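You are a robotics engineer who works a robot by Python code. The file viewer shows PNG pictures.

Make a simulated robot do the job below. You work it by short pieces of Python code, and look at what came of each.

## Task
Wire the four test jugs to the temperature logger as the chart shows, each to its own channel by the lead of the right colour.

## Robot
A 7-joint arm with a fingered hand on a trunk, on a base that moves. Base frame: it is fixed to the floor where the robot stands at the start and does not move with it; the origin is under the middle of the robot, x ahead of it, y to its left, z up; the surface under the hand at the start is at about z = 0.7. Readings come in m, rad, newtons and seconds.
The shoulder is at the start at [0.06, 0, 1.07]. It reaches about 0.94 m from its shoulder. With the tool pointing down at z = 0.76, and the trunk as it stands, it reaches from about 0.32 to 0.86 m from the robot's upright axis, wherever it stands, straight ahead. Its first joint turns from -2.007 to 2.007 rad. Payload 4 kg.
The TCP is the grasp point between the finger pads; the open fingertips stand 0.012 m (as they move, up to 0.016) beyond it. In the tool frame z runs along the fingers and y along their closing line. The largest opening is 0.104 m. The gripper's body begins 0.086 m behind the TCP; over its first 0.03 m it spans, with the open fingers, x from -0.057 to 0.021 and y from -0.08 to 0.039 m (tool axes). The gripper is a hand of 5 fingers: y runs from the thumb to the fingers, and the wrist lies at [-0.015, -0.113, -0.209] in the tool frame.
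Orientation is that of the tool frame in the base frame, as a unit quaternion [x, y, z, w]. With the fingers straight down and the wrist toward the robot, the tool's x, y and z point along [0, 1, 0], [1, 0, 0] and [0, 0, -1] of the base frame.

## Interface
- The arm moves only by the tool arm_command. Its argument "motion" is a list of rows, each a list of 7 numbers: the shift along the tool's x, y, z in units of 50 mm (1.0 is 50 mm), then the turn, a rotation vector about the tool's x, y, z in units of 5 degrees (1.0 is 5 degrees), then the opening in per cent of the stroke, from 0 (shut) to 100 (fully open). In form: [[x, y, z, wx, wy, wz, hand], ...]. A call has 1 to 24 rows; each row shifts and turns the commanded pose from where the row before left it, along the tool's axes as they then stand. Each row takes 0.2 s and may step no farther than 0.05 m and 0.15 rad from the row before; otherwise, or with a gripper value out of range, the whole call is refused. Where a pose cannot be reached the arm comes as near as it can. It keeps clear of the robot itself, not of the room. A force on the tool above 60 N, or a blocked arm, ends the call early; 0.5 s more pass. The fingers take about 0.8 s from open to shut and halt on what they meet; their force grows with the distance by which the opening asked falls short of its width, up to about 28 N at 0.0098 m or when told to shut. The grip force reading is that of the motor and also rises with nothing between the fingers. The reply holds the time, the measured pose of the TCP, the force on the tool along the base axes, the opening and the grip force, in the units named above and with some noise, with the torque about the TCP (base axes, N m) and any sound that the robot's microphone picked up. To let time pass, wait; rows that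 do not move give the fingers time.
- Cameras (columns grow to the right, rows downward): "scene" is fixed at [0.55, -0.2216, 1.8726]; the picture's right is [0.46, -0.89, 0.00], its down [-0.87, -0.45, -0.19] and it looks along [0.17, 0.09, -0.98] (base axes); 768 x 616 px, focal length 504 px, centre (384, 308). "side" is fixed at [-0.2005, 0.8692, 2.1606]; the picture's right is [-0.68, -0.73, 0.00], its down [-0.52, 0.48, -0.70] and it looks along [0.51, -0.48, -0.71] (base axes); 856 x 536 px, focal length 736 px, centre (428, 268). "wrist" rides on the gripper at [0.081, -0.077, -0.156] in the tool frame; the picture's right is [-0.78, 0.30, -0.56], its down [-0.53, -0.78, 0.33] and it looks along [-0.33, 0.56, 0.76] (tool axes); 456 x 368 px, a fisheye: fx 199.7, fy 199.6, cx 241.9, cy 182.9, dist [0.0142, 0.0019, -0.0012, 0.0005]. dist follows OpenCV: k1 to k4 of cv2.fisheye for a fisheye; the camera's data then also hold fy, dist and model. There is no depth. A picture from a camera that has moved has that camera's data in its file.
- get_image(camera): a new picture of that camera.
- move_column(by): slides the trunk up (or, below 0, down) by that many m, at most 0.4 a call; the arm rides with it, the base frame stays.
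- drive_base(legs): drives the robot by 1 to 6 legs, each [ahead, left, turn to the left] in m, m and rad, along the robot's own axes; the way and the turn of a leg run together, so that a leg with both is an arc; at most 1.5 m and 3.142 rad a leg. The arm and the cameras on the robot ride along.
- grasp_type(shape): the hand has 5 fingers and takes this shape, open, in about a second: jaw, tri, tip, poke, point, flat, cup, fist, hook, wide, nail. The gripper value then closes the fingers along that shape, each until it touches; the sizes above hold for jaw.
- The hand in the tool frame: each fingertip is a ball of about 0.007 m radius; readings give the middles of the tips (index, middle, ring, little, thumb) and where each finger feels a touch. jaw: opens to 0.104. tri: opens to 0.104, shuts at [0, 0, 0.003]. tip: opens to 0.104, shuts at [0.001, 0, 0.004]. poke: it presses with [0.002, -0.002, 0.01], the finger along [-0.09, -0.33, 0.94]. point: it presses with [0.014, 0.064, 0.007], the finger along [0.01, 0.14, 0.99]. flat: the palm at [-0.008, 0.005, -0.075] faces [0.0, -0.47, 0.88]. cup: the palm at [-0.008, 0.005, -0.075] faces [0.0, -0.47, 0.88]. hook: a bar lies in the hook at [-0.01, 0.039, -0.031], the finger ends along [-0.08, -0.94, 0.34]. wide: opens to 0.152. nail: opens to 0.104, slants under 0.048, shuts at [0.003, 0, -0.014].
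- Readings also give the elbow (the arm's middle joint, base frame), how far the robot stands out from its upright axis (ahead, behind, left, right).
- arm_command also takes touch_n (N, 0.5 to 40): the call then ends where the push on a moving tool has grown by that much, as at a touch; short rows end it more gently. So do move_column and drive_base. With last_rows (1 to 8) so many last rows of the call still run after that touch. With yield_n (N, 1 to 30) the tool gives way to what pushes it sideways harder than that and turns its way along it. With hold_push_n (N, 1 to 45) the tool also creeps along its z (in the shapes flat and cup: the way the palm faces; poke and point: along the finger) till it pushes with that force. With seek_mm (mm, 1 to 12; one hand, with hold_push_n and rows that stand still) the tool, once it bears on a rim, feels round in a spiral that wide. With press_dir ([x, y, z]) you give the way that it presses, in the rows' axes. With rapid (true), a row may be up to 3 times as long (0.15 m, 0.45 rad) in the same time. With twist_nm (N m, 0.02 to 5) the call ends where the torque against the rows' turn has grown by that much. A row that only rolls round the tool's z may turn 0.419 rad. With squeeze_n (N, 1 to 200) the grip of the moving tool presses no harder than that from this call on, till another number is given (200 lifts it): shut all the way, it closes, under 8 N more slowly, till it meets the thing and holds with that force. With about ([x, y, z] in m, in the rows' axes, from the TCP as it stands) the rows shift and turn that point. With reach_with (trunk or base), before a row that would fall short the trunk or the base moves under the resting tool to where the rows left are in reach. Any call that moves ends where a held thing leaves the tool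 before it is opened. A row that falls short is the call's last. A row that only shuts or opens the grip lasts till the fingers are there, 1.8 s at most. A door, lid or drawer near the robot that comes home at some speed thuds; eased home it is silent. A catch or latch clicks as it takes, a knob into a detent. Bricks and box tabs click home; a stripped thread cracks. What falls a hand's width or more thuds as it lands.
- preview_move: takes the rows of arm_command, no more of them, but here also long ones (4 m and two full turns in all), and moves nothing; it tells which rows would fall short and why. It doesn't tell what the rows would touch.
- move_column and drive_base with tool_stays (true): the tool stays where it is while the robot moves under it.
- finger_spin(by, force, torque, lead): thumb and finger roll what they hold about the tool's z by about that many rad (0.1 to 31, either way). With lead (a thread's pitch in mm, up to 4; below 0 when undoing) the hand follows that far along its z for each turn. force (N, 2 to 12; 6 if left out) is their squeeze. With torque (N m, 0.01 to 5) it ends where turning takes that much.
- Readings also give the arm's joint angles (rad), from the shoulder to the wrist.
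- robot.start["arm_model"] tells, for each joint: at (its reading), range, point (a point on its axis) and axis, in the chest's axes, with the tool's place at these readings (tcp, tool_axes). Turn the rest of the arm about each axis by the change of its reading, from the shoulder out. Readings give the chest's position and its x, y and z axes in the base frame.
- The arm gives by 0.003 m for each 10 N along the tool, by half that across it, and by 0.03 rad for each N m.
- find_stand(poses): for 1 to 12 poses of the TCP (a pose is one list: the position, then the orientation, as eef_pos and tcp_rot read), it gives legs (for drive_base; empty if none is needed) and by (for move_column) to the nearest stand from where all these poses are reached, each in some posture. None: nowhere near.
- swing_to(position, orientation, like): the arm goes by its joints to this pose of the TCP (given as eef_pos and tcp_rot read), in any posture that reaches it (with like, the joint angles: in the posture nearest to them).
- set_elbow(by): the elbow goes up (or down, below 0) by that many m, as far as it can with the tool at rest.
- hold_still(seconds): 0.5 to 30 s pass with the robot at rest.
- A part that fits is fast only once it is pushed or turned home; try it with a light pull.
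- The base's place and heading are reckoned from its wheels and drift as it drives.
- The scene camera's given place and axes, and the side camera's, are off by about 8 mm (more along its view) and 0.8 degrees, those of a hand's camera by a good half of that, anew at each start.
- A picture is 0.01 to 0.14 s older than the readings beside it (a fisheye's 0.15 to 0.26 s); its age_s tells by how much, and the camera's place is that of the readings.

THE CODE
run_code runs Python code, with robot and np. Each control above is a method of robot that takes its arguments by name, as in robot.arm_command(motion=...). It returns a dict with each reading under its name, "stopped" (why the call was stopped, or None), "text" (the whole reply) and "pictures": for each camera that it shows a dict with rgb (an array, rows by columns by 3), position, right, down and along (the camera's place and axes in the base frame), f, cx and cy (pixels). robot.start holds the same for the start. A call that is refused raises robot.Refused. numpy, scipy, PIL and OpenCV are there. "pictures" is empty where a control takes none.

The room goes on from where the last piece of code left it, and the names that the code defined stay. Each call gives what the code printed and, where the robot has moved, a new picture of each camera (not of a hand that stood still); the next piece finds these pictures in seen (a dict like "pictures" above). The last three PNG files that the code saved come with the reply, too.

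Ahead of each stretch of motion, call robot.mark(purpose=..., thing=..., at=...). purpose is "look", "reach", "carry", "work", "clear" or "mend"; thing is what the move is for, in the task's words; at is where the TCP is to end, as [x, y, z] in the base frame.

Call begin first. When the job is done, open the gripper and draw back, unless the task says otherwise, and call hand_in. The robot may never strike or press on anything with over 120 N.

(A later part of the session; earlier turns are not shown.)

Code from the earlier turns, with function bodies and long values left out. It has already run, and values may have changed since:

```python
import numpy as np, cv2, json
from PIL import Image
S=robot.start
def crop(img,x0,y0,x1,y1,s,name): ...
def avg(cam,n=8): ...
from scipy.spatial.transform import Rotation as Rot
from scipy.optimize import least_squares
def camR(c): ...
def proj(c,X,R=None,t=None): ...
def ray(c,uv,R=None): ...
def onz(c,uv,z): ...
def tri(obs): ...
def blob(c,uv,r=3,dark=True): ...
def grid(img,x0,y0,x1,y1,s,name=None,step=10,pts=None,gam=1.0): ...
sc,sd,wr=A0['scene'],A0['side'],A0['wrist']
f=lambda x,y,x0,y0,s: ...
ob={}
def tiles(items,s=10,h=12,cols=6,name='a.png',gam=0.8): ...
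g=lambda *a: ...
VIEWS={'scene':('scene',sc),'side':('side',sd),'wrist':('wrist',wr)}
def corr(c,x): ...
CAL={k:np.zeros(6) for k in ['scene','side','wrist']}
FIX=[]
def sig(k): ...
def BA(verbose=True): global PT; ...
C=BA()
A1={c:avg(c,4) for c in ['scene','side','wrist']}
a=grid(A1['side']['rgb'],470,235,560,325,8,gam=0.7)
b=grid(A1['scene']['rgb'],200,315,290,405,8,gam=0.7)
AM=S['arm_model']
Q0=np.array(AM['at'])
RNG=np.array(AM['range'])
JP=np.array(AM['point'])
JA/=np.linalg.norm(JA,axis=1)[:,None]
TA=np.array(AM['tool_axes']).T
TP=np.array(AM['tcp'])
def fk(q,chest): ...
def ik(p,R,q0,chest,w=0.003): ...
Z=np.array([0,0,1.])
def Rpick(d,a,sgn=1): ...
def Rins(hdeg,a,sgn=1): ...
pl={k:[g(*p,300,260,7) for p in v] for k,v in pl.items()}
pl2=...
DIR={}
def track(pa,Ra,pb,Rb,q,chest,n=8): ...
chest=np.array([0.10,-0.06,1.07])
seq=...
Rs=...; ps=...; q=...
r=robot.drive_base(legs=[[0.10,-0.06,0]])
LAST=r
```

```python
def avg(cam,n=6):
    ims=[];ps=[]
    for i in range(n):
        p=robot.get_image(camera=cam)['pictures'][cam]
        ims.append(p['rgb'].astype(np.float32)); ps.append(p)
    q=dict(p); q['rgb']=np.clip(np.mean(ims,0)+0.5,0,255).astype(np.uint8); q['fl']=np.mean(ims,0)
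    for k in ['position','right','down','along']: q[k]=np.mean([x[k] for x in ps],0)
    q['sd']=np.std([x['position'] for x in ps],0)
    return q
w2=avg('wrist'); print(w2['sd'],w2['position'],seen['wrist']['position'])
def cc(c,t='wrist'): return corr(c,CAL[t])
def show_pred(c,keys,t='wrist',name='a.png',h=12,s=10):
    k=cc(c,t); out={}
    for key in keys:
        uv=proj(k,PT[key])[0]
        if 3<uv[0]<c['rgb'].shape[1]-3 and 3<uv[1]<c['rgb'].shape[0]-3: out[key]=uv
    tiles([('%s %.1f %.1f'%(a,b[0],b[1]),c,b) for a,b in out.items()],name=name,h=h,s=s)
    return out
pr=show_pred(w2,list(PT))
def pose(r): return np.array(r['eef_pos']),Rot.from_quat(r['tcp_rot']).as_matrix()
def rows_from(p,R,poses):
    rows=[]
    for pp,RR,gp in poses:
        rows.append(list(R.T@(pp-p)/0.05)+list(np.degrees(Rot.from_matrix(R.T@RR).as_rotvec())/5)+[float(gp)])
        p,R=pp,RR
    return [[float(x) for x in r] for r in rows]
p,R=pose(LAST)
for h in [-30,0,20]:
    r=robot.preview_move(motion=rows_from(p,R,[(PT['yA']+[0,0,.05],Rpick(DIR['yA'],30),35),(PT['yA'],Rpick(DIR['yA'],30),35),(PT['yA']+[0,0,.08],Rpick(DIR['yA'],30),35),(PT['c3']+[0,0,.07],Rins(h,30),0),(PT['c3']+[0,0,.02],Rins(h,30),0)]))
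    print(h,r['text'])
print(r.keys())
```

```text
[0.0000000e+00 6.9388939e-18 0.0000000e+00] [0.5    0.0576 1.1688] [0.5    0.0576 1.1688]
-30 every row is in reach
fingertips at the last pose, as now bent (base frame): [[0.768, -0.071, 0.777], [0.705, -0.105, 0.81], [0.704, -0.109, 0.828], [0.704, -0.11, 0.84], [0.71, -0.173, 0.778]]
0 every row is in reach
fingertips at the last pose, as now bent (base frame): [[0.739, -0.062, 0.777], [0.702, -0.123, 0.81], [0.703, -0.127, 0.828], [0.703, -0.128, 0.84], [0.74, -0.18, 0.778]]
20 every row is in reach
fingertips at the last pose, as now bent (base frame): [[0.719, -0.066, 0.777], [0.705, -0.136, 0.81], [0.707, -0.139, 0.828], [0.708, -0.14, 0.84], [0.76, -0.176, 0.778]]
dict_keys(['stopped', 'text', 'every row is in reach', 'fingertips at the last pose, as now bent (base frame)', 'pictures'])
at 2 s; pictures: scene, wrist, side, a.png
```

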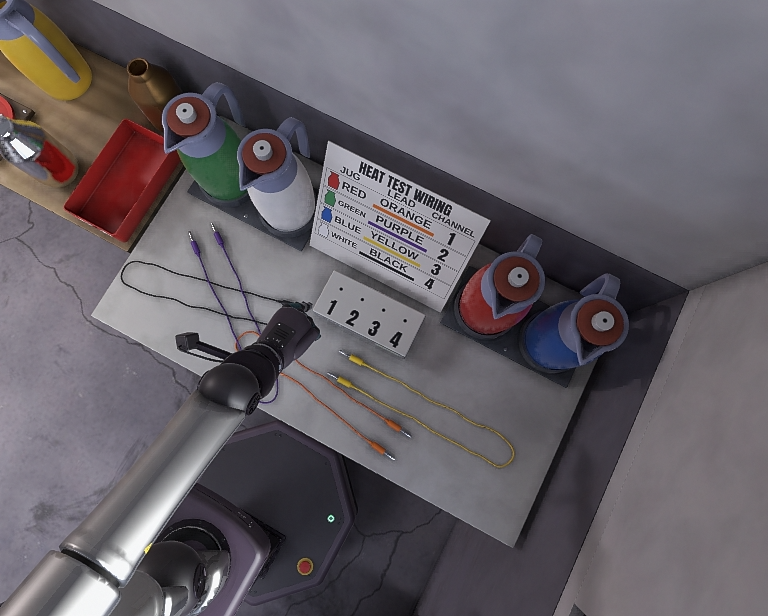

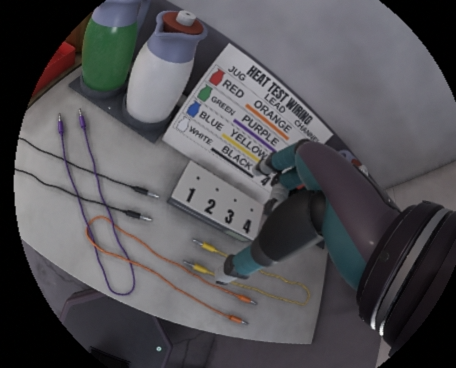

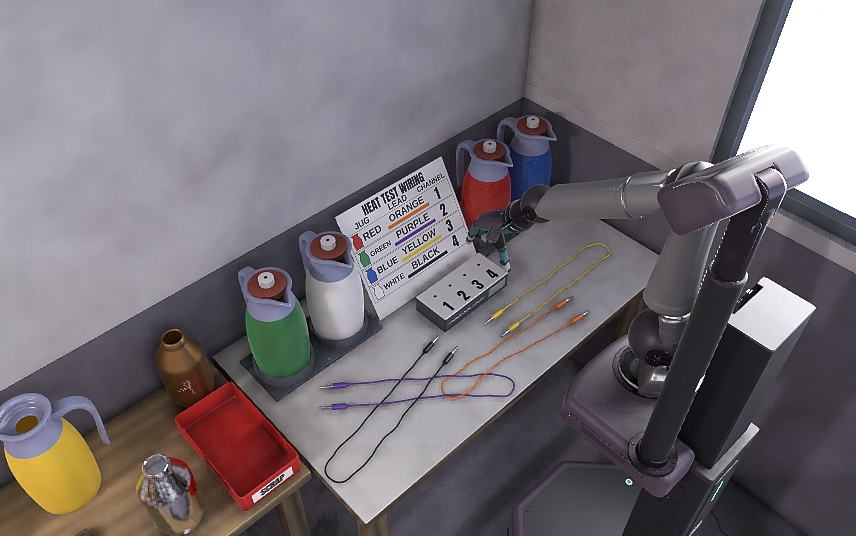

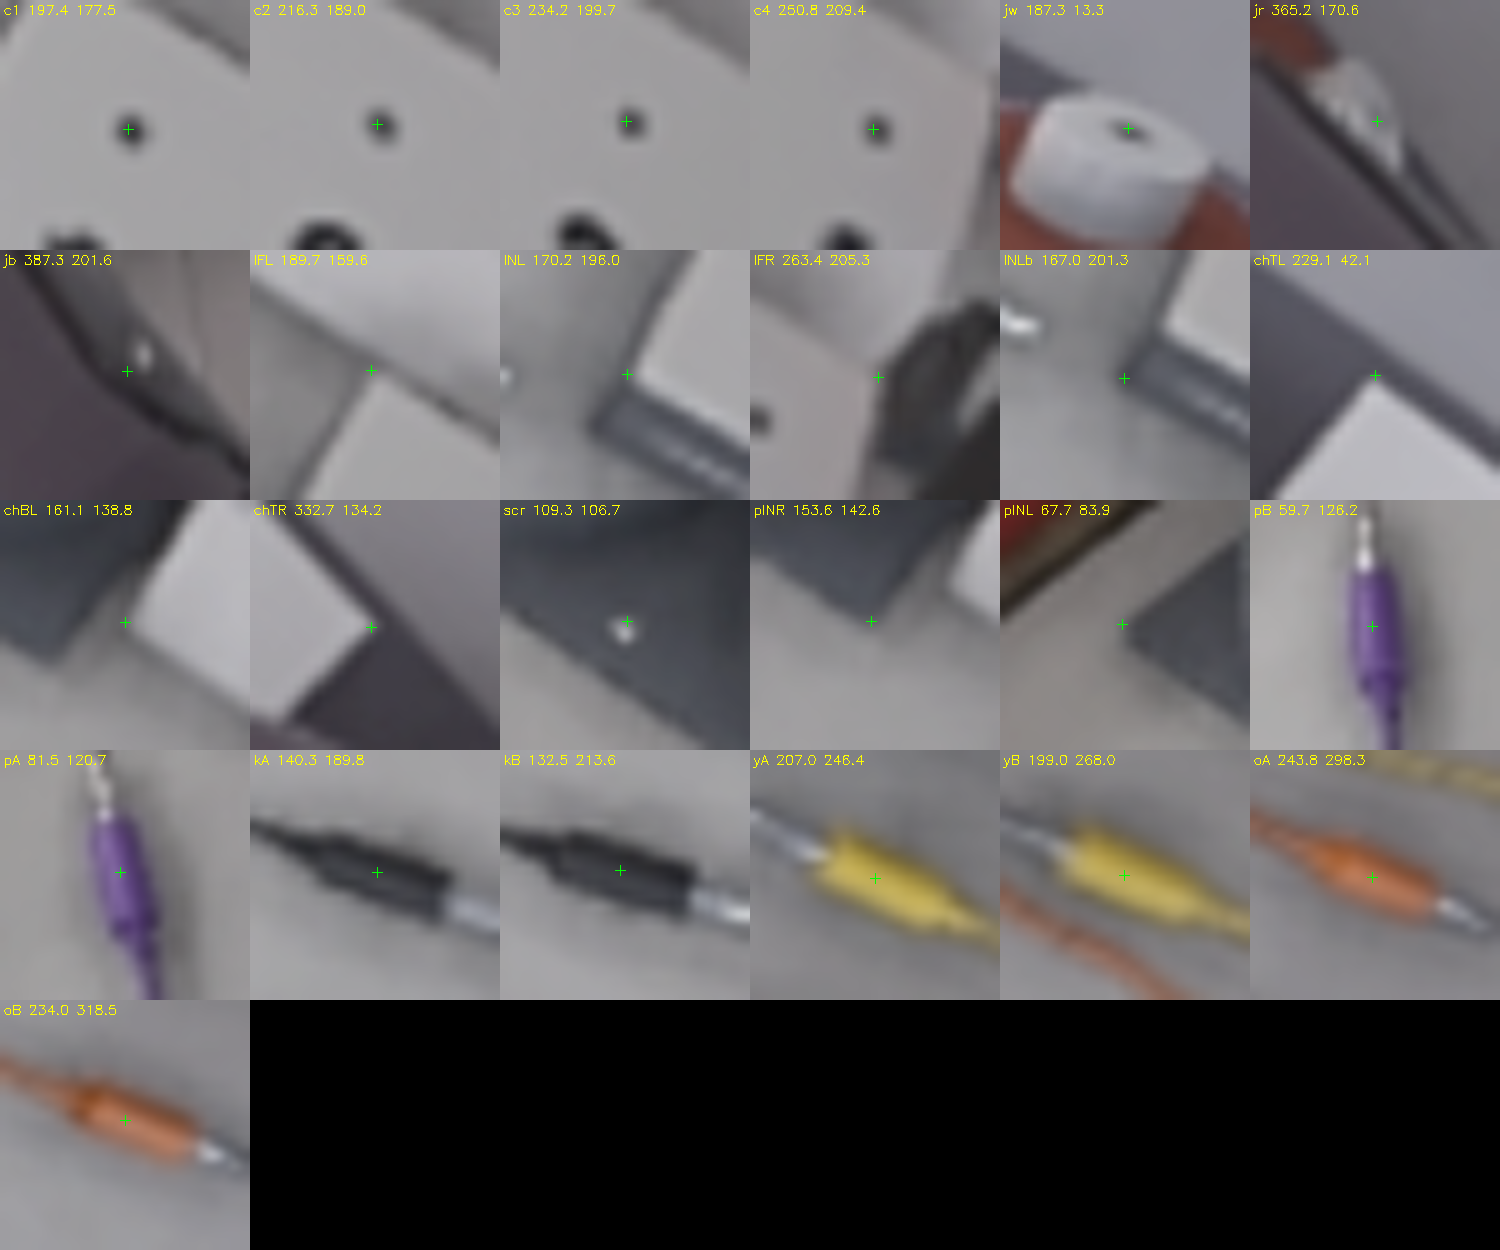

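```python
from scipy.ndimage import gaussian_filter1d
VIEWS['w2']=('wrist',w2)
for k in ['c1','c2','c3','c4']: ob[k]['w2']=blob(w2,pr[k],3)
ob['jw']['w2']=blob(w2,pr['jw'],2)
for k,dd in dict(chTL=(0,0.3),chTR=(0.2,0),chBL=(0.3,0.2),scr=(-0.2,0.7),plNR=(0,0.3),plNL=(0,0.3),lNL=(0.5,0.4),lNLb=(0,0.3),pB=(0.4,0),pA=(0.3,0.3),kA=(0.5,0.6),kB=(0.5,0.4),yA=(0,0),yB=(0,0.4),oA=(0.4,0.3),oB=(0.5,0.5)).items(): ob[k]['w2']=pr[k]+dd
C=BA(False)
def plan(p,R,g0,wps,v=0.035,w=0.115,smooth=0.12,ease=True):
    # wps: list of (p,R,grip); rounded corners, eased ends
    Pn=[p];Qn=[Rot.from_matrix(R).as_quat()];Gn=[g0]; pa,Ra,ga=p,R,g0
    for pb,Rb,gb in wps:
        pb=np.array(pb,float); rv=Rot.from_matrix(Rb@Ra.T).as_rotvec()
        n=max(2,int(40*max(np.linalg.norm(pb-pa)/v,np.linalg.norm(rv)/w)))
        for s in np.linspace(0,1,n+1)[1:]:
            Pn.append(pa+(pb-pa)*s); q=Rot.from_matrix(Rot.from_rotvec(rv*s).as_matrix()@Ra).as_quat()
            Qn.append(q if q@Qn[-1]>0 else -q); Gn.append(ga+(gb-ga)*s)
        pa,Ra,ga=pb,Rb,gb
    X=np.hstack([np.array(Pn),np.array(Qn),np.array(Gn)[:,None]]); N=len(X)
    if len(wps)>1 and smooth>0:
        sg=min(smooth*N,30); m=min(N-1,int(4*sg)+1)
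        Xp=np.vstack([2*X[0]-X[1:m+1][::-1],X,2*X[-1]-X[-m-1:-1][::-1]])
        X=gaussian_filter1d(Xp,sg,axis=0)[m:m+N]
    X[:,3:7]/=np.linalg.norm(X[:,3:7],axis=1)[:,None]
    RR=Rot.from_quat(X[:,3:7])
    ds=np.maximum(np.linalg.norm(np.diff(X[:,:3],axis=0),axis=1)/v,(RR[1:]*RR[:-1].inv()).magnitude()/w)+1e-9
    L=np.concatenate([[0],np.cumsum(ds)]); tot=L[-1]
    n=max(2,int(np.ceil(tot+(1.6 if ease else 0))))
    sp=np.ones(n)
    if ease and n>=4: sp[0]=0.45; sp[-1]=0.3; sp[-2]=0.7
    T=np.cumsum(sp)/sp.sum()*tot; out=[]
    for t in T:
        x=np.array([np.interp(t,L,X[:,i]) for i in range(8)])
        out.append((x[:3],Rot.from_quat(x[3:7]).as_matrix(),float(np.clip(x[7],0,100))))
    out[-1]=(np.array(wps[-1][0],float),wps[-1][1],wps[-1][2])
    return out
GRIP=100.
def brief(r):
    print('t',r['clock'],'pos',r['eef_pos'],'F',r['contact_force'],'T',r['torque'],'gap',r['finger_gap'],'gf',r['grip_force'],'stop',r['stopped'],'\n q',r['joint angles'],'elbow',r['elbow'])
    for l in r['text'].split('\n'):
        if not any(l.startswith(k) for k in ['clock','eef_pos','tcp_rot','contact_force','torque','finger_gap','grip_force','shape','joint angles','elbow','trunk travel','robot x','stands out','chest']): print(' ',l)
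def run(poses,**kw):
    global LAST,GRIP
    p,R=pose(LAST); rows=rows_from(p,R,poses)
    nch=int(np.ceil(len(rows)/24)); k=int(np.ceil(len(rows)/nch))
    for i in range(0,len(rows),k):
        LAST=robot.arm_command(motion=rows[i:i+k],**kw); GRIP=rows[i:i+k][-1][6]
        if LAST['stopped']: break
    brief(LAST); pe,Re=pose(LAST)
    print(' rows',len(rows),'err mm',np.round((pe-poses[-1][0])*1000,1),'deg',np.round(np.degrees(Rot.from_matrix(Re@poses[-1][1].T).as_rotvec()),2))
    return LAST
def go(wps,v=0.035,w=0.115,smooth=0.12,**kw):
    p,R=pose(LAST); return run(plan(p,R,GRIP,wps,v,w,smooth),**kw)
PIN=np.array([0.0005,0,0.003])  # pinch point in the tool frame
Rg=Rpick(DIR['yA'],30)
pg=PT['yA']-Rg@PIN
robot.mark(purpose="reach",thing="yellow lead's plug",at=[float(x) for x in pg])
go([(pg+[0,0,0.14],Rg,45),(pg+[0,0,0.065],Rg,32)])
w3=avg('wrist'); pr=show_pred(w3,list(PT),h=15,s=8)
grid(w3['rgb'],130,110,330,310,6,'b.png',gam=0.8)
```

```text
t 6.0 pos [0.6109, -0.1191, 0.7788] F [0.1, 0.7, -0.5] T [-0.01, -0.05, -0.01] gap 0.0343 gf 0.1 stop None 
 q [0.445, 0.904, -0.04, 1.925, 1.754, 0.731, -1.937] elbow [0.4059, -0.1792, 1.2855]
  fingertips: [[0.0003, 0.0233, 0.004], [-0.0088, -0.0037, -0.0468], [-0.0244, -0.0073, -0.0547], [-0.0364, -0.0076, -0.0605], [-0.0004, -0.025, 0.0029]]
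  joints allow a turn about the tool's z of: [6.283, -3.142]
 rows 10 err mm [ 0.4 -1.4  0.8] deg [-0.08  0.14 -0.04]
at 6 s; pictures: scene, wrist, side, a.png, b.png
```

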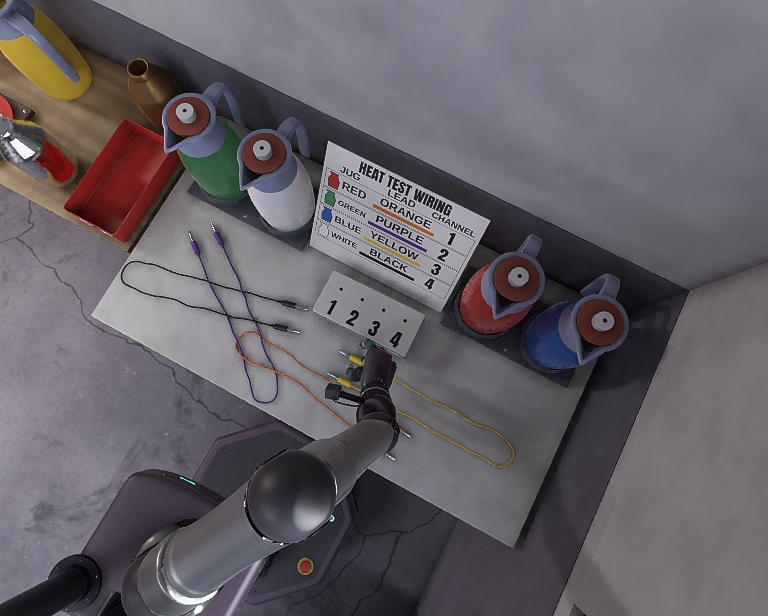

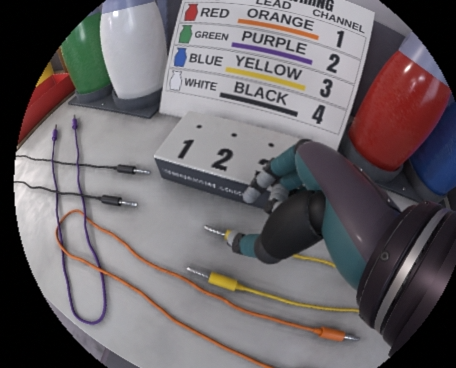

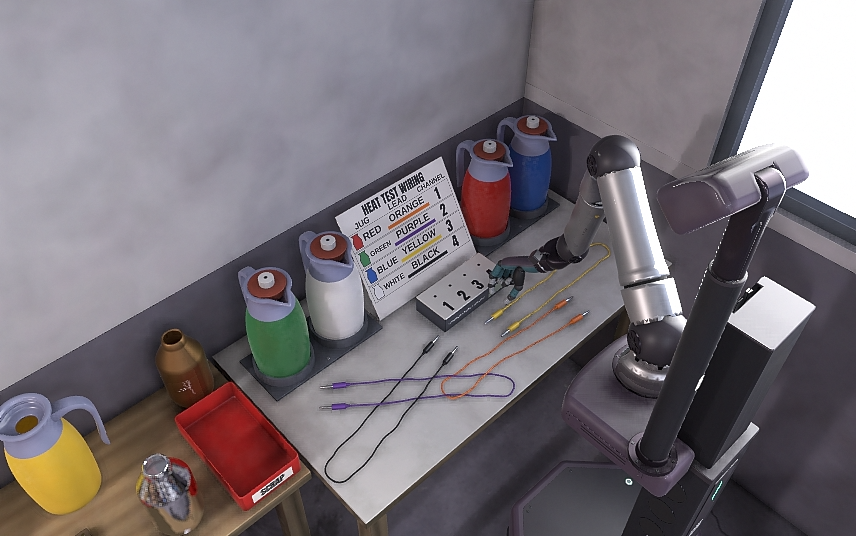

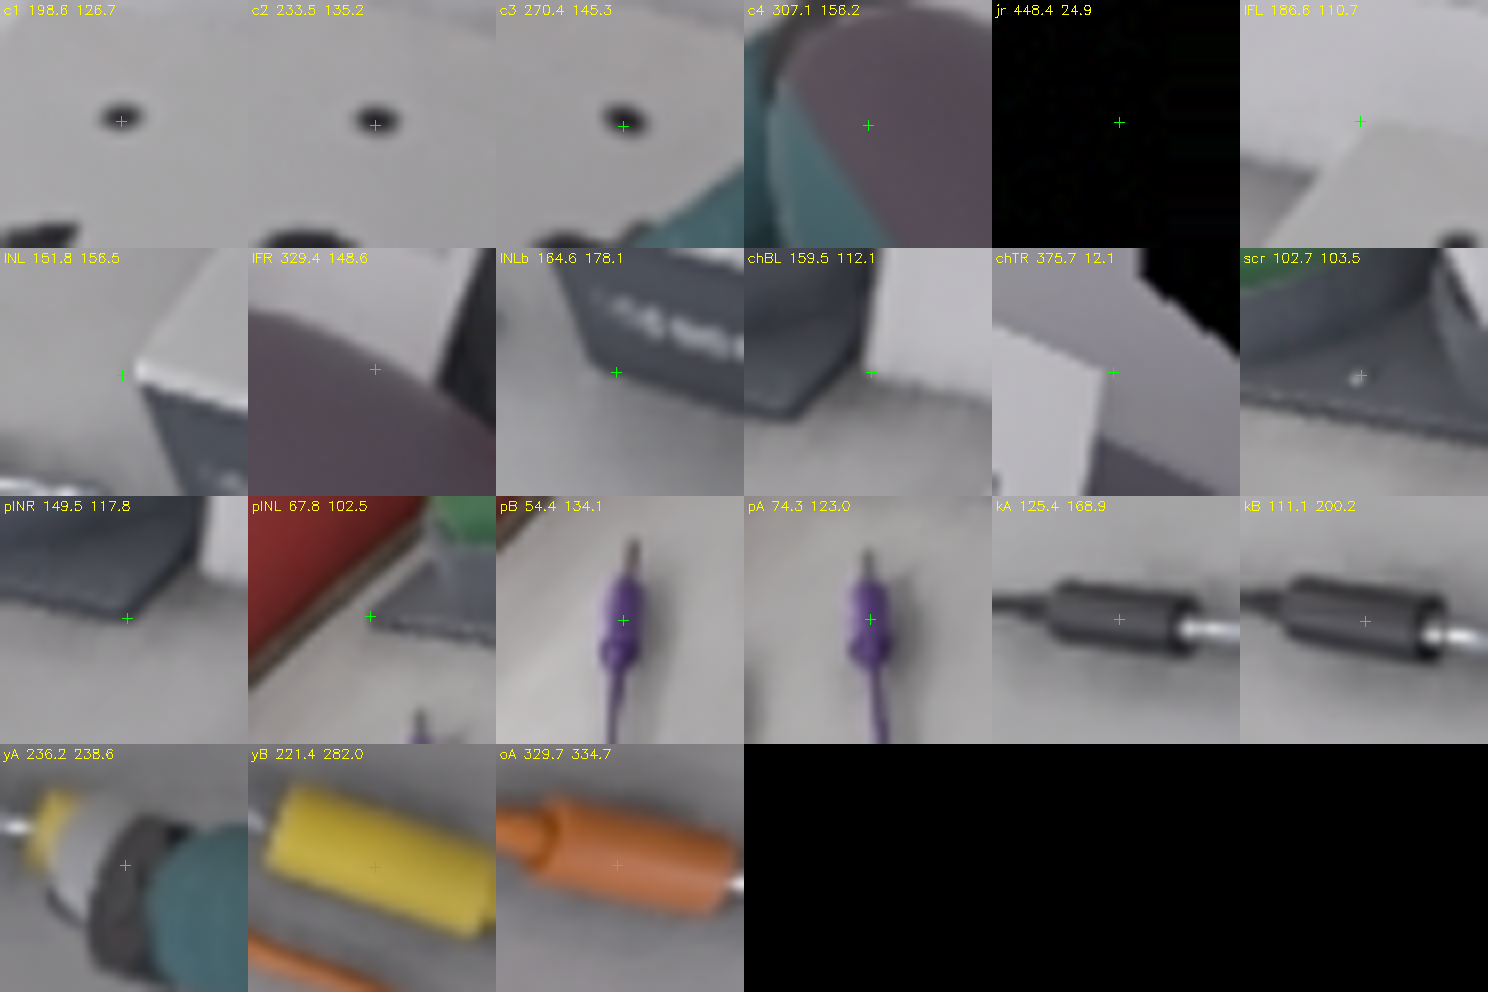

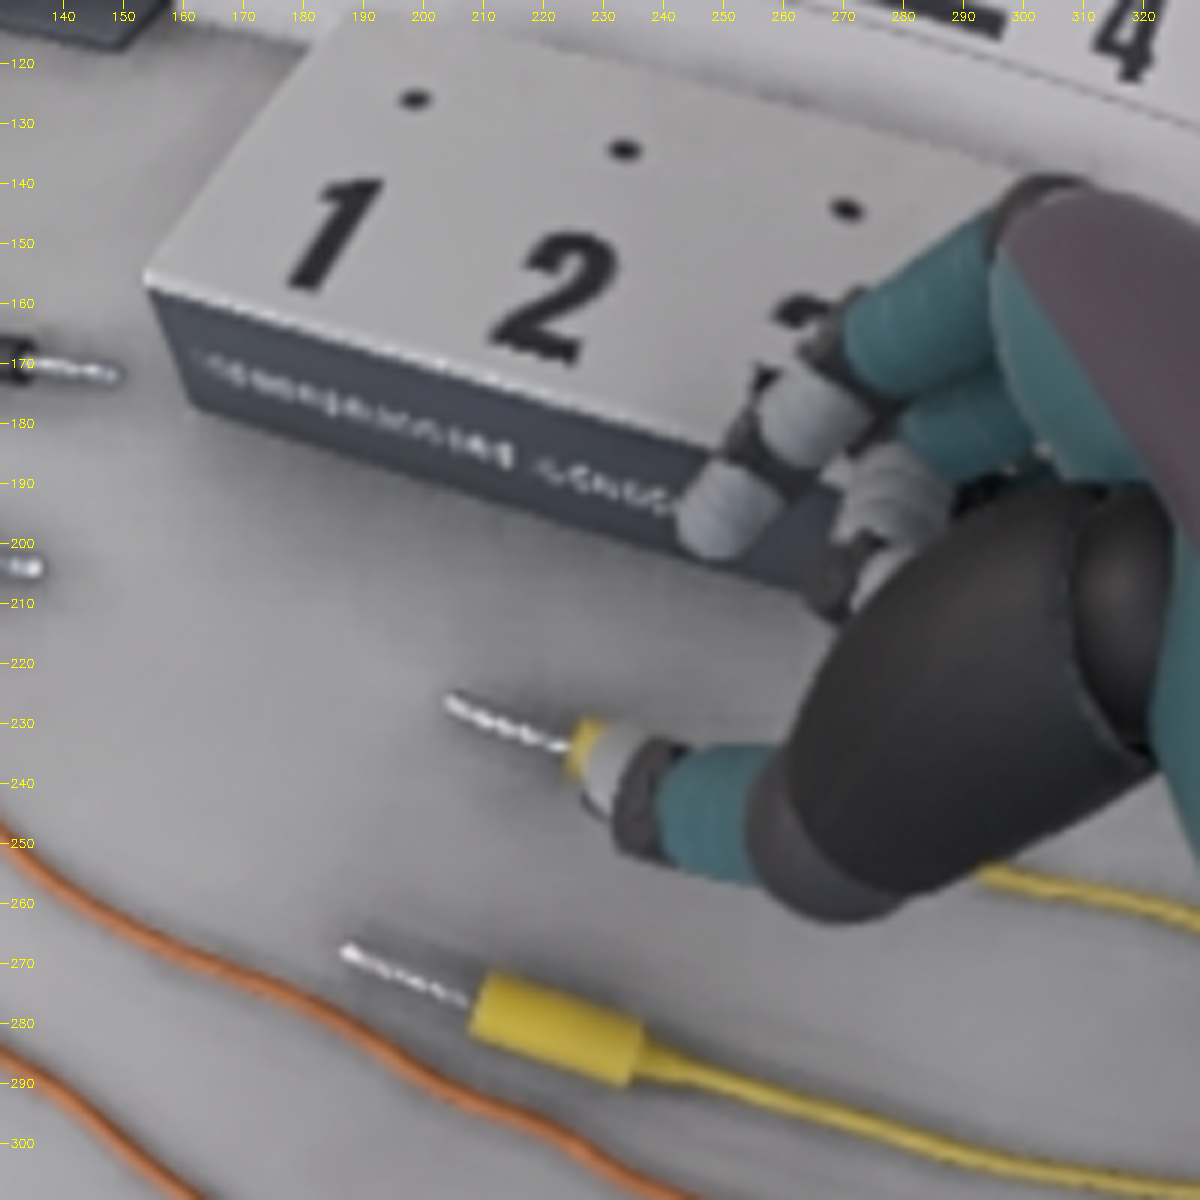

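```python
VIEWS['w3']=('wrist',w3)
for k in ['c1','c2','c3']: ob[k]['w3']=blob(w3,pr[k],4)
for k,dd in dict(lNL=(1.3,-0.2),lNLb=(-3,-0.8),chBL=(-0.6,0),chTR=(-1,-0.5),scr=(-0.5,0.2),plNR=(-0.3,0.3),pB=(0,0),pA=(-0.1,0.3),kA=(0.3,0),kB=(-0.3,-0.2),yB=(0.6,-1),oA=(1.3,-1)).items(): ob[k]['w3']=pr[k]+dd
C=BA()
p,R=pose(LAST); tips=p+np.array(LAST['fingertips'])@R.T
print(proj(C['w3'],tips))
d=DIR['yA']
grid(w3['rgb'],180,170,280,300,10,'b.png',gam=0.8,pts=proj(C['w3'],np.vstack([tips]+[PT[k]+DIR[k]*s for k in ['yA','yB'] for s in [-.016,0,.016,.046]])))
```

```text
scene [  2.   -2.6 -14.6] [-0.03 -0.17 -1.11]
side [-0.2 -3.4  6.9] [ 0.03 -0.25 -0.24]
wrist [-1.8  2.4  1.7] [-0.04 -0.04  0.49]
c1 [ 0.7359 -0.0106  0.7569] [3.7 1.9 1.7]
c2 [ 0.7376 -0.0655  0.7569] [3.7 2.  1.7]
c3 [ 0.7392 -0.1203  0.7569] [3.7 2.2 1.7]
c4 [ 0.7409 -0.1748  0.7569] [3.7 2.4 1.7]
jg [0.8571 0.3795 1.009 ] [3.8 1.8 2.1]
jw [0.8612 0.2088 1.009 ] [3.6 1.8 2. ]
jr [ 0.8689 -0.3282  1.0089] [3.7 2.9 2.1]
jb [ 0.8676 -0.4961  1.0089] [4.  3.5 2.1]
lFL [0.7662 0.027  0.7567] [3.8 2.1 1.7]
lNL [0.6603 0.0229 0.7566] [3.6 1.9 1.7]
lFR [ 0.774  -0.2092  0.7568] [3.9 2.7 1.7]
lNLb [0.6624 0.0221 0.7051] [3.8 1.9 2. ]
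chTL [0.9533 0.1221 0.9659] [3.9 2.1 2.2]
chBL [0.8023 0.1206 0.7073] [3.9 1.8 2.1]
chTR [ 0.9561 -0.2363  0.966 ] [3.9 2.8 2.2]
scr [0.7903 0.2947 0.7119] [4.1 1.7 2. ]
plNR [0.7792 0.1303 0.7069] [3.9 1.8 2.1]
plNL [0.7757 0.4572 0.7088] [4.3 1.9 2.3]
tNL [0.4022 0.4926 0.7031] [4.1 2.2 2.2]
pB [0.6638 0.361  0.7104] [4.  1.7 1.7]
pA [0.7106 0.3238 0.7104] [4.  1.7 1.7]
kA [0.651  0.0888 0.7102] [3.7 1.8 1.7]
kB [0.5934 0.0764 0.7105] [3.7 1.8 1.7]
yA [ 0.6117 -0.116   0.7104] [3.7 2.3 1.8]
yB [ 0.554  -0.1171  0.7104] [3.6 2.2 1.8]
oA [ 0.5225 -0.266   0.7103] [3.7 2.7 1.8]
oB [ 0.4618 -0.2565  0.7103] [3.8 2.8 1.8]
rms 0.32043503196040557 {('lFL', 'wrist'): array([ 0.7, -0.8]), ('lNL', 'wrist'): array([ 0.9, -0.6])}
[[248.17089872 198.54221342]
 [284.99536669 214.32710534]
 [304.46035482 224.74496721]
 [318.95656726 229.7372752 ]
 [234.91694263 241.92189144]]
at 6 s; pictures: b.png
```

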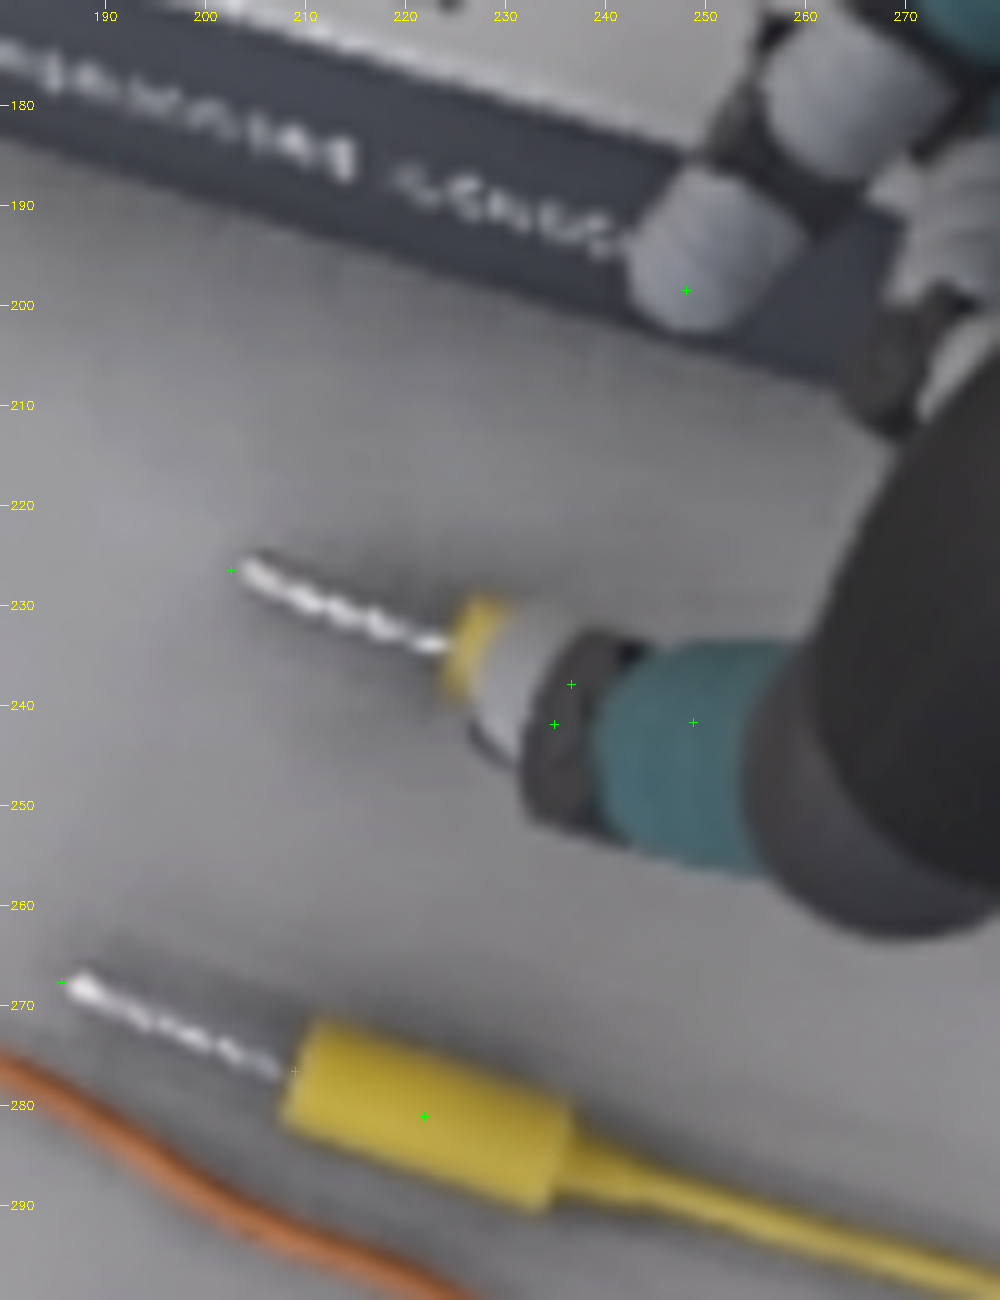

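```python
def tool_from_cam(c):
    # tool pose from the camera's nominal pose
    Rc=camR(c); R=Rc@MR.T; return c['position']-R@MT,R
# nominal mount from the start readings
Ms=[];Ts=[]
for c,r in [(wr,S),(w3,LAST)]:
    p,R=pose(r); Ms.append(R.T@camR(c)); Ts.append(R.T@(c['position']-p))
print(np.round(Ms[0].T,4),np.round(Ms[1].T,4),Ts)
MR=Rot.from_matrix(Ms).mean().as_matrix(); MT=np.array([0.081,-0.077,-0.156])*0.5+0.5*np.mean(Ts,0)
p,R=tool_from_cam(w3); t=p+np.array(LAST['fingertips'])@R.T
p0,R0=tool_from_cam(wr); t0=p0+np.array(S['fingertips'])@R0.T
FIX[:]=[('w3',t[0],np.array([248.6,196.5]),0.8),('w3',t[4],np.array([234.6,239.0]),1.2),('wrist',t0[1],np.array([263.5,177.0]),1.2),('wrist',t0[2],np.array([276.5,182.]),1.2),('wrist',t0[4],np.array([222.5,274.5]),1.5)]
C=BA()
```

```text
[[-0.7758  0.2942 -0.5583]
 [-0.5348 -0.776   0.3343]
 [-0.3349  0.5579  0.7593]] [[-0.7768  0.2953 -0.5563]
 [-0.5341 -0.7769  0.3334]
 [-0.3337  0.5561  0.7612]] [array([ 0.0798    , -0.07704269, -0.15638268]), array([ 0.0821958 , -0.07776737, -0.15623411])]
scene [  1.1  -1.5 -14.5] [-0.08 -0.2  -1.13]
side [ 0.4 -3.2  6.4] [-0.02 -0.23 -0.29]
wrist [-2.7  4.1  0.2] [-0.07 -0.07  0.46]
c1 [ 0.733  -0.0102  0.757 ] [1.1 0.8 1.3]
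c2 [ 0.7348 -0.0651  0.757 ] [1.1 0.8 1.4]
c3 [ 0.7364 -0.1199  0.757 ] [1.1 0.8 1.4]
c4 [ 0.7382 -0.1743  0.757 ] [1.2 0.9 1.4]
jg [0.8544 0.3798 1.0088] [2.1 1.6 1.5]
jw [0.8586 0.2092 1.0088] [1.7 1.3 1.4]
jr [ 0.8665 -0.3276  1.0087] [1.7 1.5 1.5]
jb [ 0.8652 -0.4954  1.0087] [2.1 1.7 1.5]
lFL [0.7633 0.0274 0.7568] [1.5 1.2 1.4]
lNL [0.6575 0.0232 0.7567] [1.1 0.9 1.4]
lFR [ 0.7712 -0.2087  0.7569] [1.6 1.4 1.4]
lNLb [0.6595 0.0225 0.7054] [1.3 0.9 1.8]
chTL [0.9505 0.1225 0.9657] [1.9 1.5 1.7]
chBL [0.7993 0.1209 0.7074] [1.7 1.2 1.8]
chTR [ 0.9535 -0.2357  0.9658] [1.7 1.6 1.7]
scr [0.7873 0.2949 0.7121] [2.  1.4 1.8]
plNR [0.7763 0.1306 0.707 ] [1.6 1.1 1.8]
plNL [0.7725 0.4573 0.7089] [2.5 1.8 2.1]
tNL [0.3993 0.4926 0.7035] [2.3 2.1 2. ]
pB [0.6608 0.3611 0.7106] [1.9 1.4 1.5]
pA [0.7075 0.324  0.7107] [1.9 1.4 1.5]
kA [0.6481 0.0891 0.7105] [1.3 0.9 1.5]
kB [0.5906 0.0767 0.7108] [1.2 0.9 1.5]
yA [ 0.6089 -0.1156  0.7107] [1.2 1.  1.5]
yB [ 0.5513 -0.1167  0.7107] [1.  0.8 1.5]
oA [ 0.5199 -0.2656  0.7106] [1.2 1.1 1.5]
oB [ 0.4592 -0.2561  0.7105] [1.4 1.3 1.5]
rms 0.36452903838316936 {('lFL', 'wrist'): array([ 0.7, -0.8]), ('lNL', 'wrist'): array([ 0.9, -0.6]), ('fix109', 'wrist'): array([ 0.5, -1.4]), ('fix111', 'wrist'): array([ 0.8, -0.1])}
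at 6 s; pictures: none, as the robot has not moved
```

```python
s3=avg('scene',4); d3=avg('side',4)
p,R=tool_from_cam(w3)
k=cc(w3)
for nm,uv,xs in [('PIP',(269,168),(0.004,0.008,0.012)),('DIP',(258,187),(0.001,0.004,0.008)),('MCP',(303,152),(0.008,0.012,0.016))]:
    o=R.T@(k['position']-p); d=R.T@ray(k,uv)
    print(nm,[np.round(o+d*(x-o[0])/d[0],3) for x in xs])
T=lambda q:p+np.array(q)@R.T
pts=T([[0.0003,0.0233,0.004],[0,-0.025,0.003],[0.008,0.04,-0.03],[0.008,0.05,-0.03],[0.012,0.04,-0.07],[0.012,0.05,-0.07]])
a=grid(s3['rgb'],335,325,405,395,11,gam=0.6,pts=proj(cc(s3,'scene'),pts))
b=grid(d3['rgb'],475,240,545,310,11,gam=0.6,pts=proj(cc(d3,'side'),pts))
Image.fromarray(np.hstack([a,b])).save('a.png')
```

```text
PIP [array([ 0.004,  0.044, -0.027]), array([ 0.008,  0.038, -0.033]), array([ 0.012,  0.031, -0.04 ])]
DIP [array([ 0.001,  0.029, -0.012]), array([ 0.004,  0.025, -0.017]), array([ 0.008,  0.019, -0.024])]
MCP [array([ 0.008,  0.032, -0.075]), array([ 0.012,  0.026, -0.08 ]), array([ 0.016,  0.02 , -0.084])]
at 6 s; pictures: a.png
```

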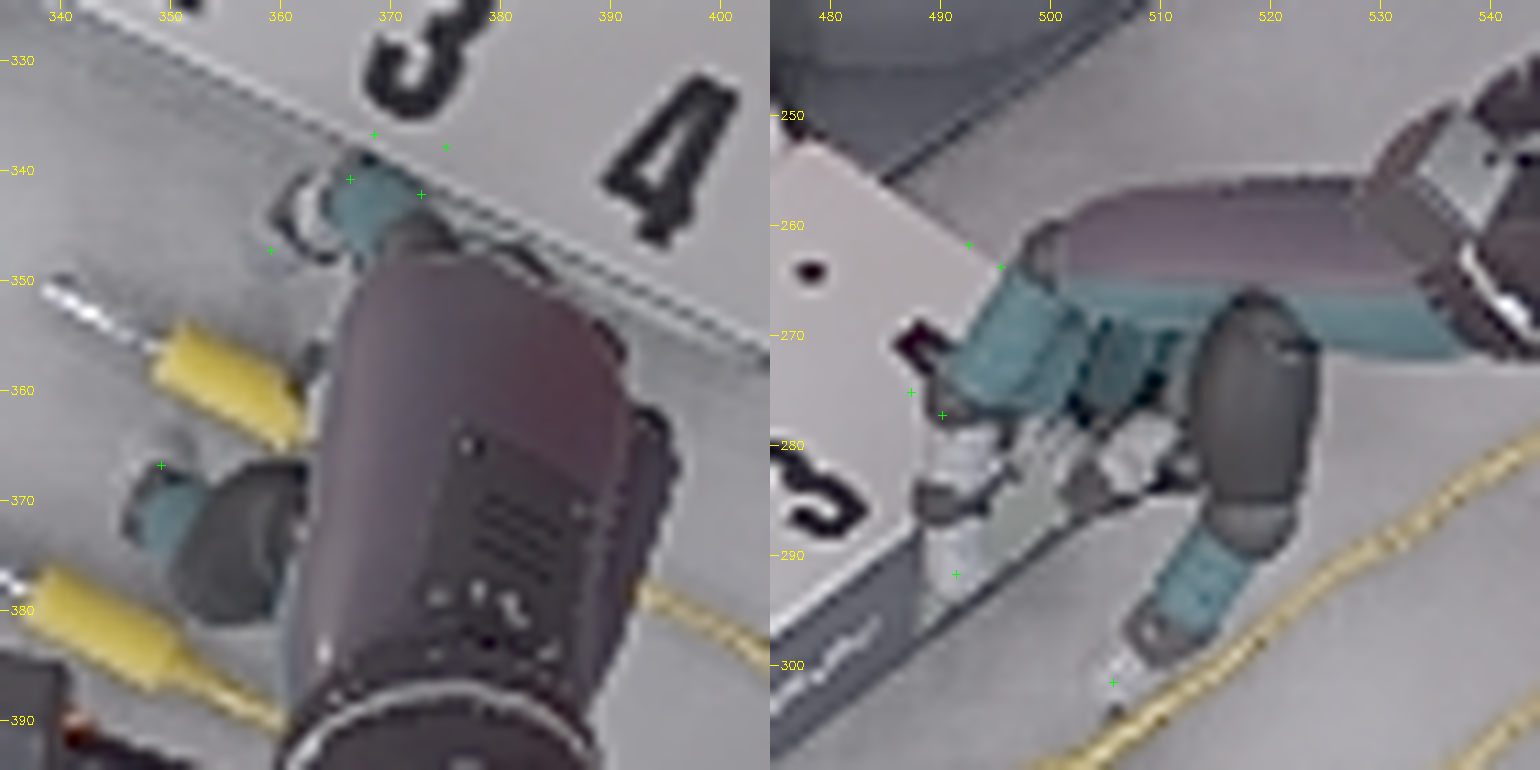

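```python
PIN=np.array([0.0,-0.0006,0.0037])
pg=PT['yA']-Rg@PIN
robot.mark(purpose="reach",thing="yellow lead's plug",at=[float(x) for x in pg])
go([(pg+[0,0,0.005],Rg,30)],v=0.025)
p,R=pose(LAST)
rows=[list(Rg.T@np.array([0,0,-0.001])/0.05)+[0,0,0,30] for i in range(9)]
LAST=robot.arm_command(motion=[[float(x) for x in r] for r in rows],touch_n=2.0); brief(LAST)
w4=avg('wrist',4); p,R=tool_from_cam(w4); print(p,pg)
grid(w4['rgb'],180,170,290,270,10,'b.png',gam=0.8,pts=proj(cc(w4),np.vstack([p+np.array(LAST['fingertips'])@R.T]+[PT[k]+DIR[k]*s for k in ['yA'] for s in [-.016,0,.016,.046]])))
```

```text
t 7.3 pos [0.6086, -0.1179, 0.7191] F [0.4, 0.2, -0.2] T [0.01, 0.0, 0.0] gap 0.0337 gf 0.0 stop None 
 q [0.457, 1.075, -0.028, 1.857, 1.864, 0.749, -2.089] elbow [0.4354, -0.1979, 1.2371]
  fingertips: [[0.0007, 0.023, 0.0032], [-0.0088, -0.0037, -0.0468], [-0.0244, -0.0073, -0.0547], [-0.0358, -0.0085, -0.0618], [-0.0005, -0.0237, 0.0024]]
  joints allow a turn about the tool's z of: [6.283, -2.967]
 rows 4 err mm [-0.9 -0.4  0.2] deg [-0.    0.06 -0.06]
t 9.7 pos [0.6089, -0.1158, 0.7125] F [0.5, -0.6, 0.8] T [-0.02, 0.0, -0.02] gap 0.0312 gf 0.0 stop stopped in row 9: the force on the tool changed by as much as was asked; the commanded pose now lies on the row's line, as far along as the tool got 
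 q [0.454, 1.094, -0.026, 1.848, 1.878, 0.749, -2.103] elbow [0.439, -0.1959, 1.2307]
  fingertips: [[-0.0004, 0.0232, 0.0038], [-0.0088, -0.0037, -0.0468], [-0.0244, -0.0073, -0.0547], [-0.0358, -0.0085, -0.0618], [-0.0005, -0.0237, 0.0024]]
  touch: [[-0.0048, 0.0238, 0.012], -, -, -, -]
  joints allow a turn about the tool's z of: [6.283, -2.967]
  stopped in row 9: the force on the tool changed by as much as was asked; the commanded pose now lies on the row's line, as far along as the tool got
[ 0.60914922 -0.11671915  0.71310935] [ 0.60954013 -0.1174561   0.71389555]
at 10 s; pictures: scene, wrist, side, b.png
```

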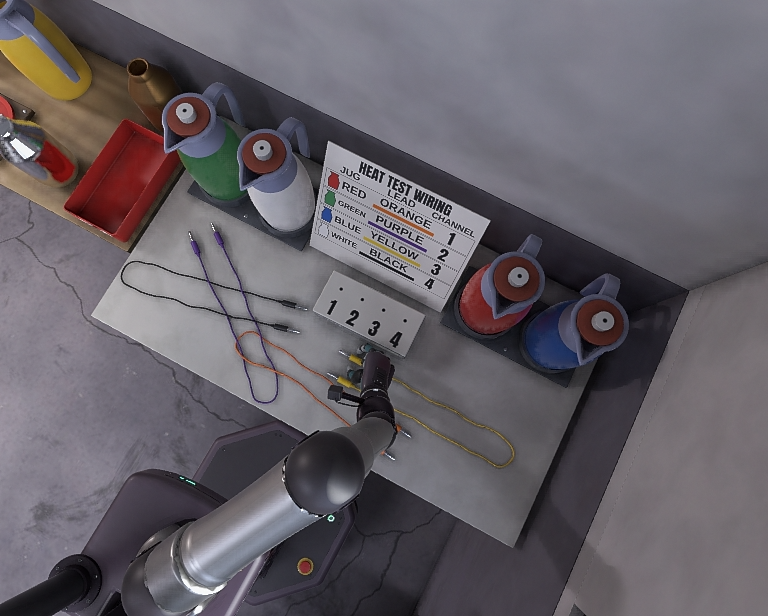

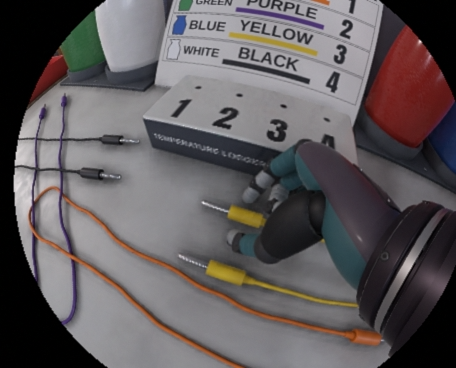

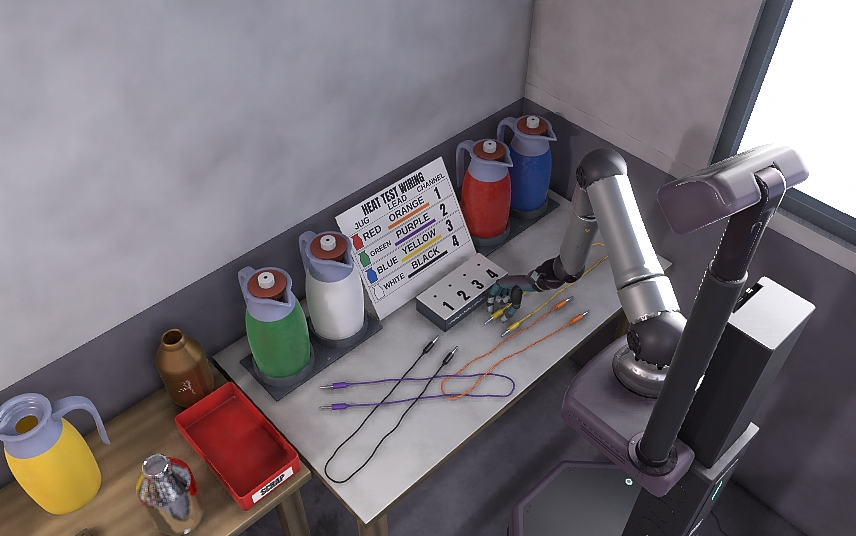

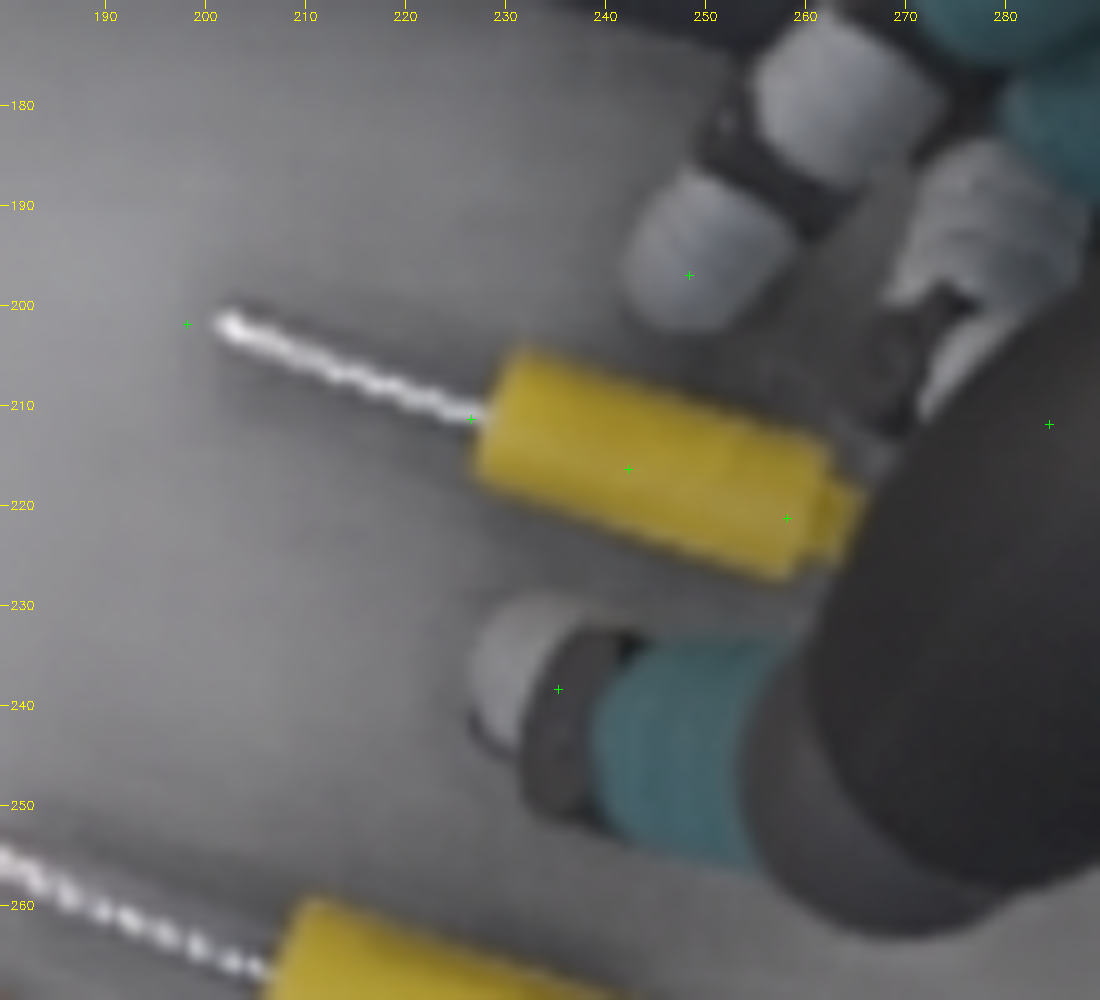

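```python
r4=LAST
robot.mark(purpose="reach",thing="yellow lead's plug",at=[float(x) for x in pg])
LAST=robot.arm_command(motion=[[0,0,0,0,0,0,0],[0,0,0,0,0,0,0]]); GRIP=0; brief(LAST)
w5=avg('wrist',4); p,R=tool_from_cam(w5); print(p)
a=grid(w5['rgb'],190,170,280,250,9,gam=0.7)
pr=show_pred(w4,list(PT),h=20,s=6,name='a.png')
Image.fromarray(a).save('b.png')
```

```text
t 12.0 pos [0.6082, -0.1168, 0.714] F [-0.4, -0.2, 3.2] T [-0.02, 0.0, 0.0] gap 0.0076 gf 17.8 stop None 
 q [0.456, 1.096, -0.026, 1.847, 1.876, 0.75, -2.103] elbow [0.4384, -0.2007, 1.2296]
  mean force: [-0.38, -0.04, 1.75]
  fingertips: [[0.0006, 0.009, 0.0047], [-0.0086, -0.0031, -0.056], [-0.0245, -0.0077, -0.0632], [-0.0357, -0.0077, -0.0675], [0.0012, -0.013, 0.0025]]
  touch: [[0.0, 0.0045, 0.0047], -, -, -, [0.0001, -0.0078, 0.0039]]
  joints allow a turn about the tool's z of: [6.283, -2.967]
[ 0.609067   -0.1169531   0.71203796]
at 12 s; pictures: scene, wrist, side, a.png, b.png
```

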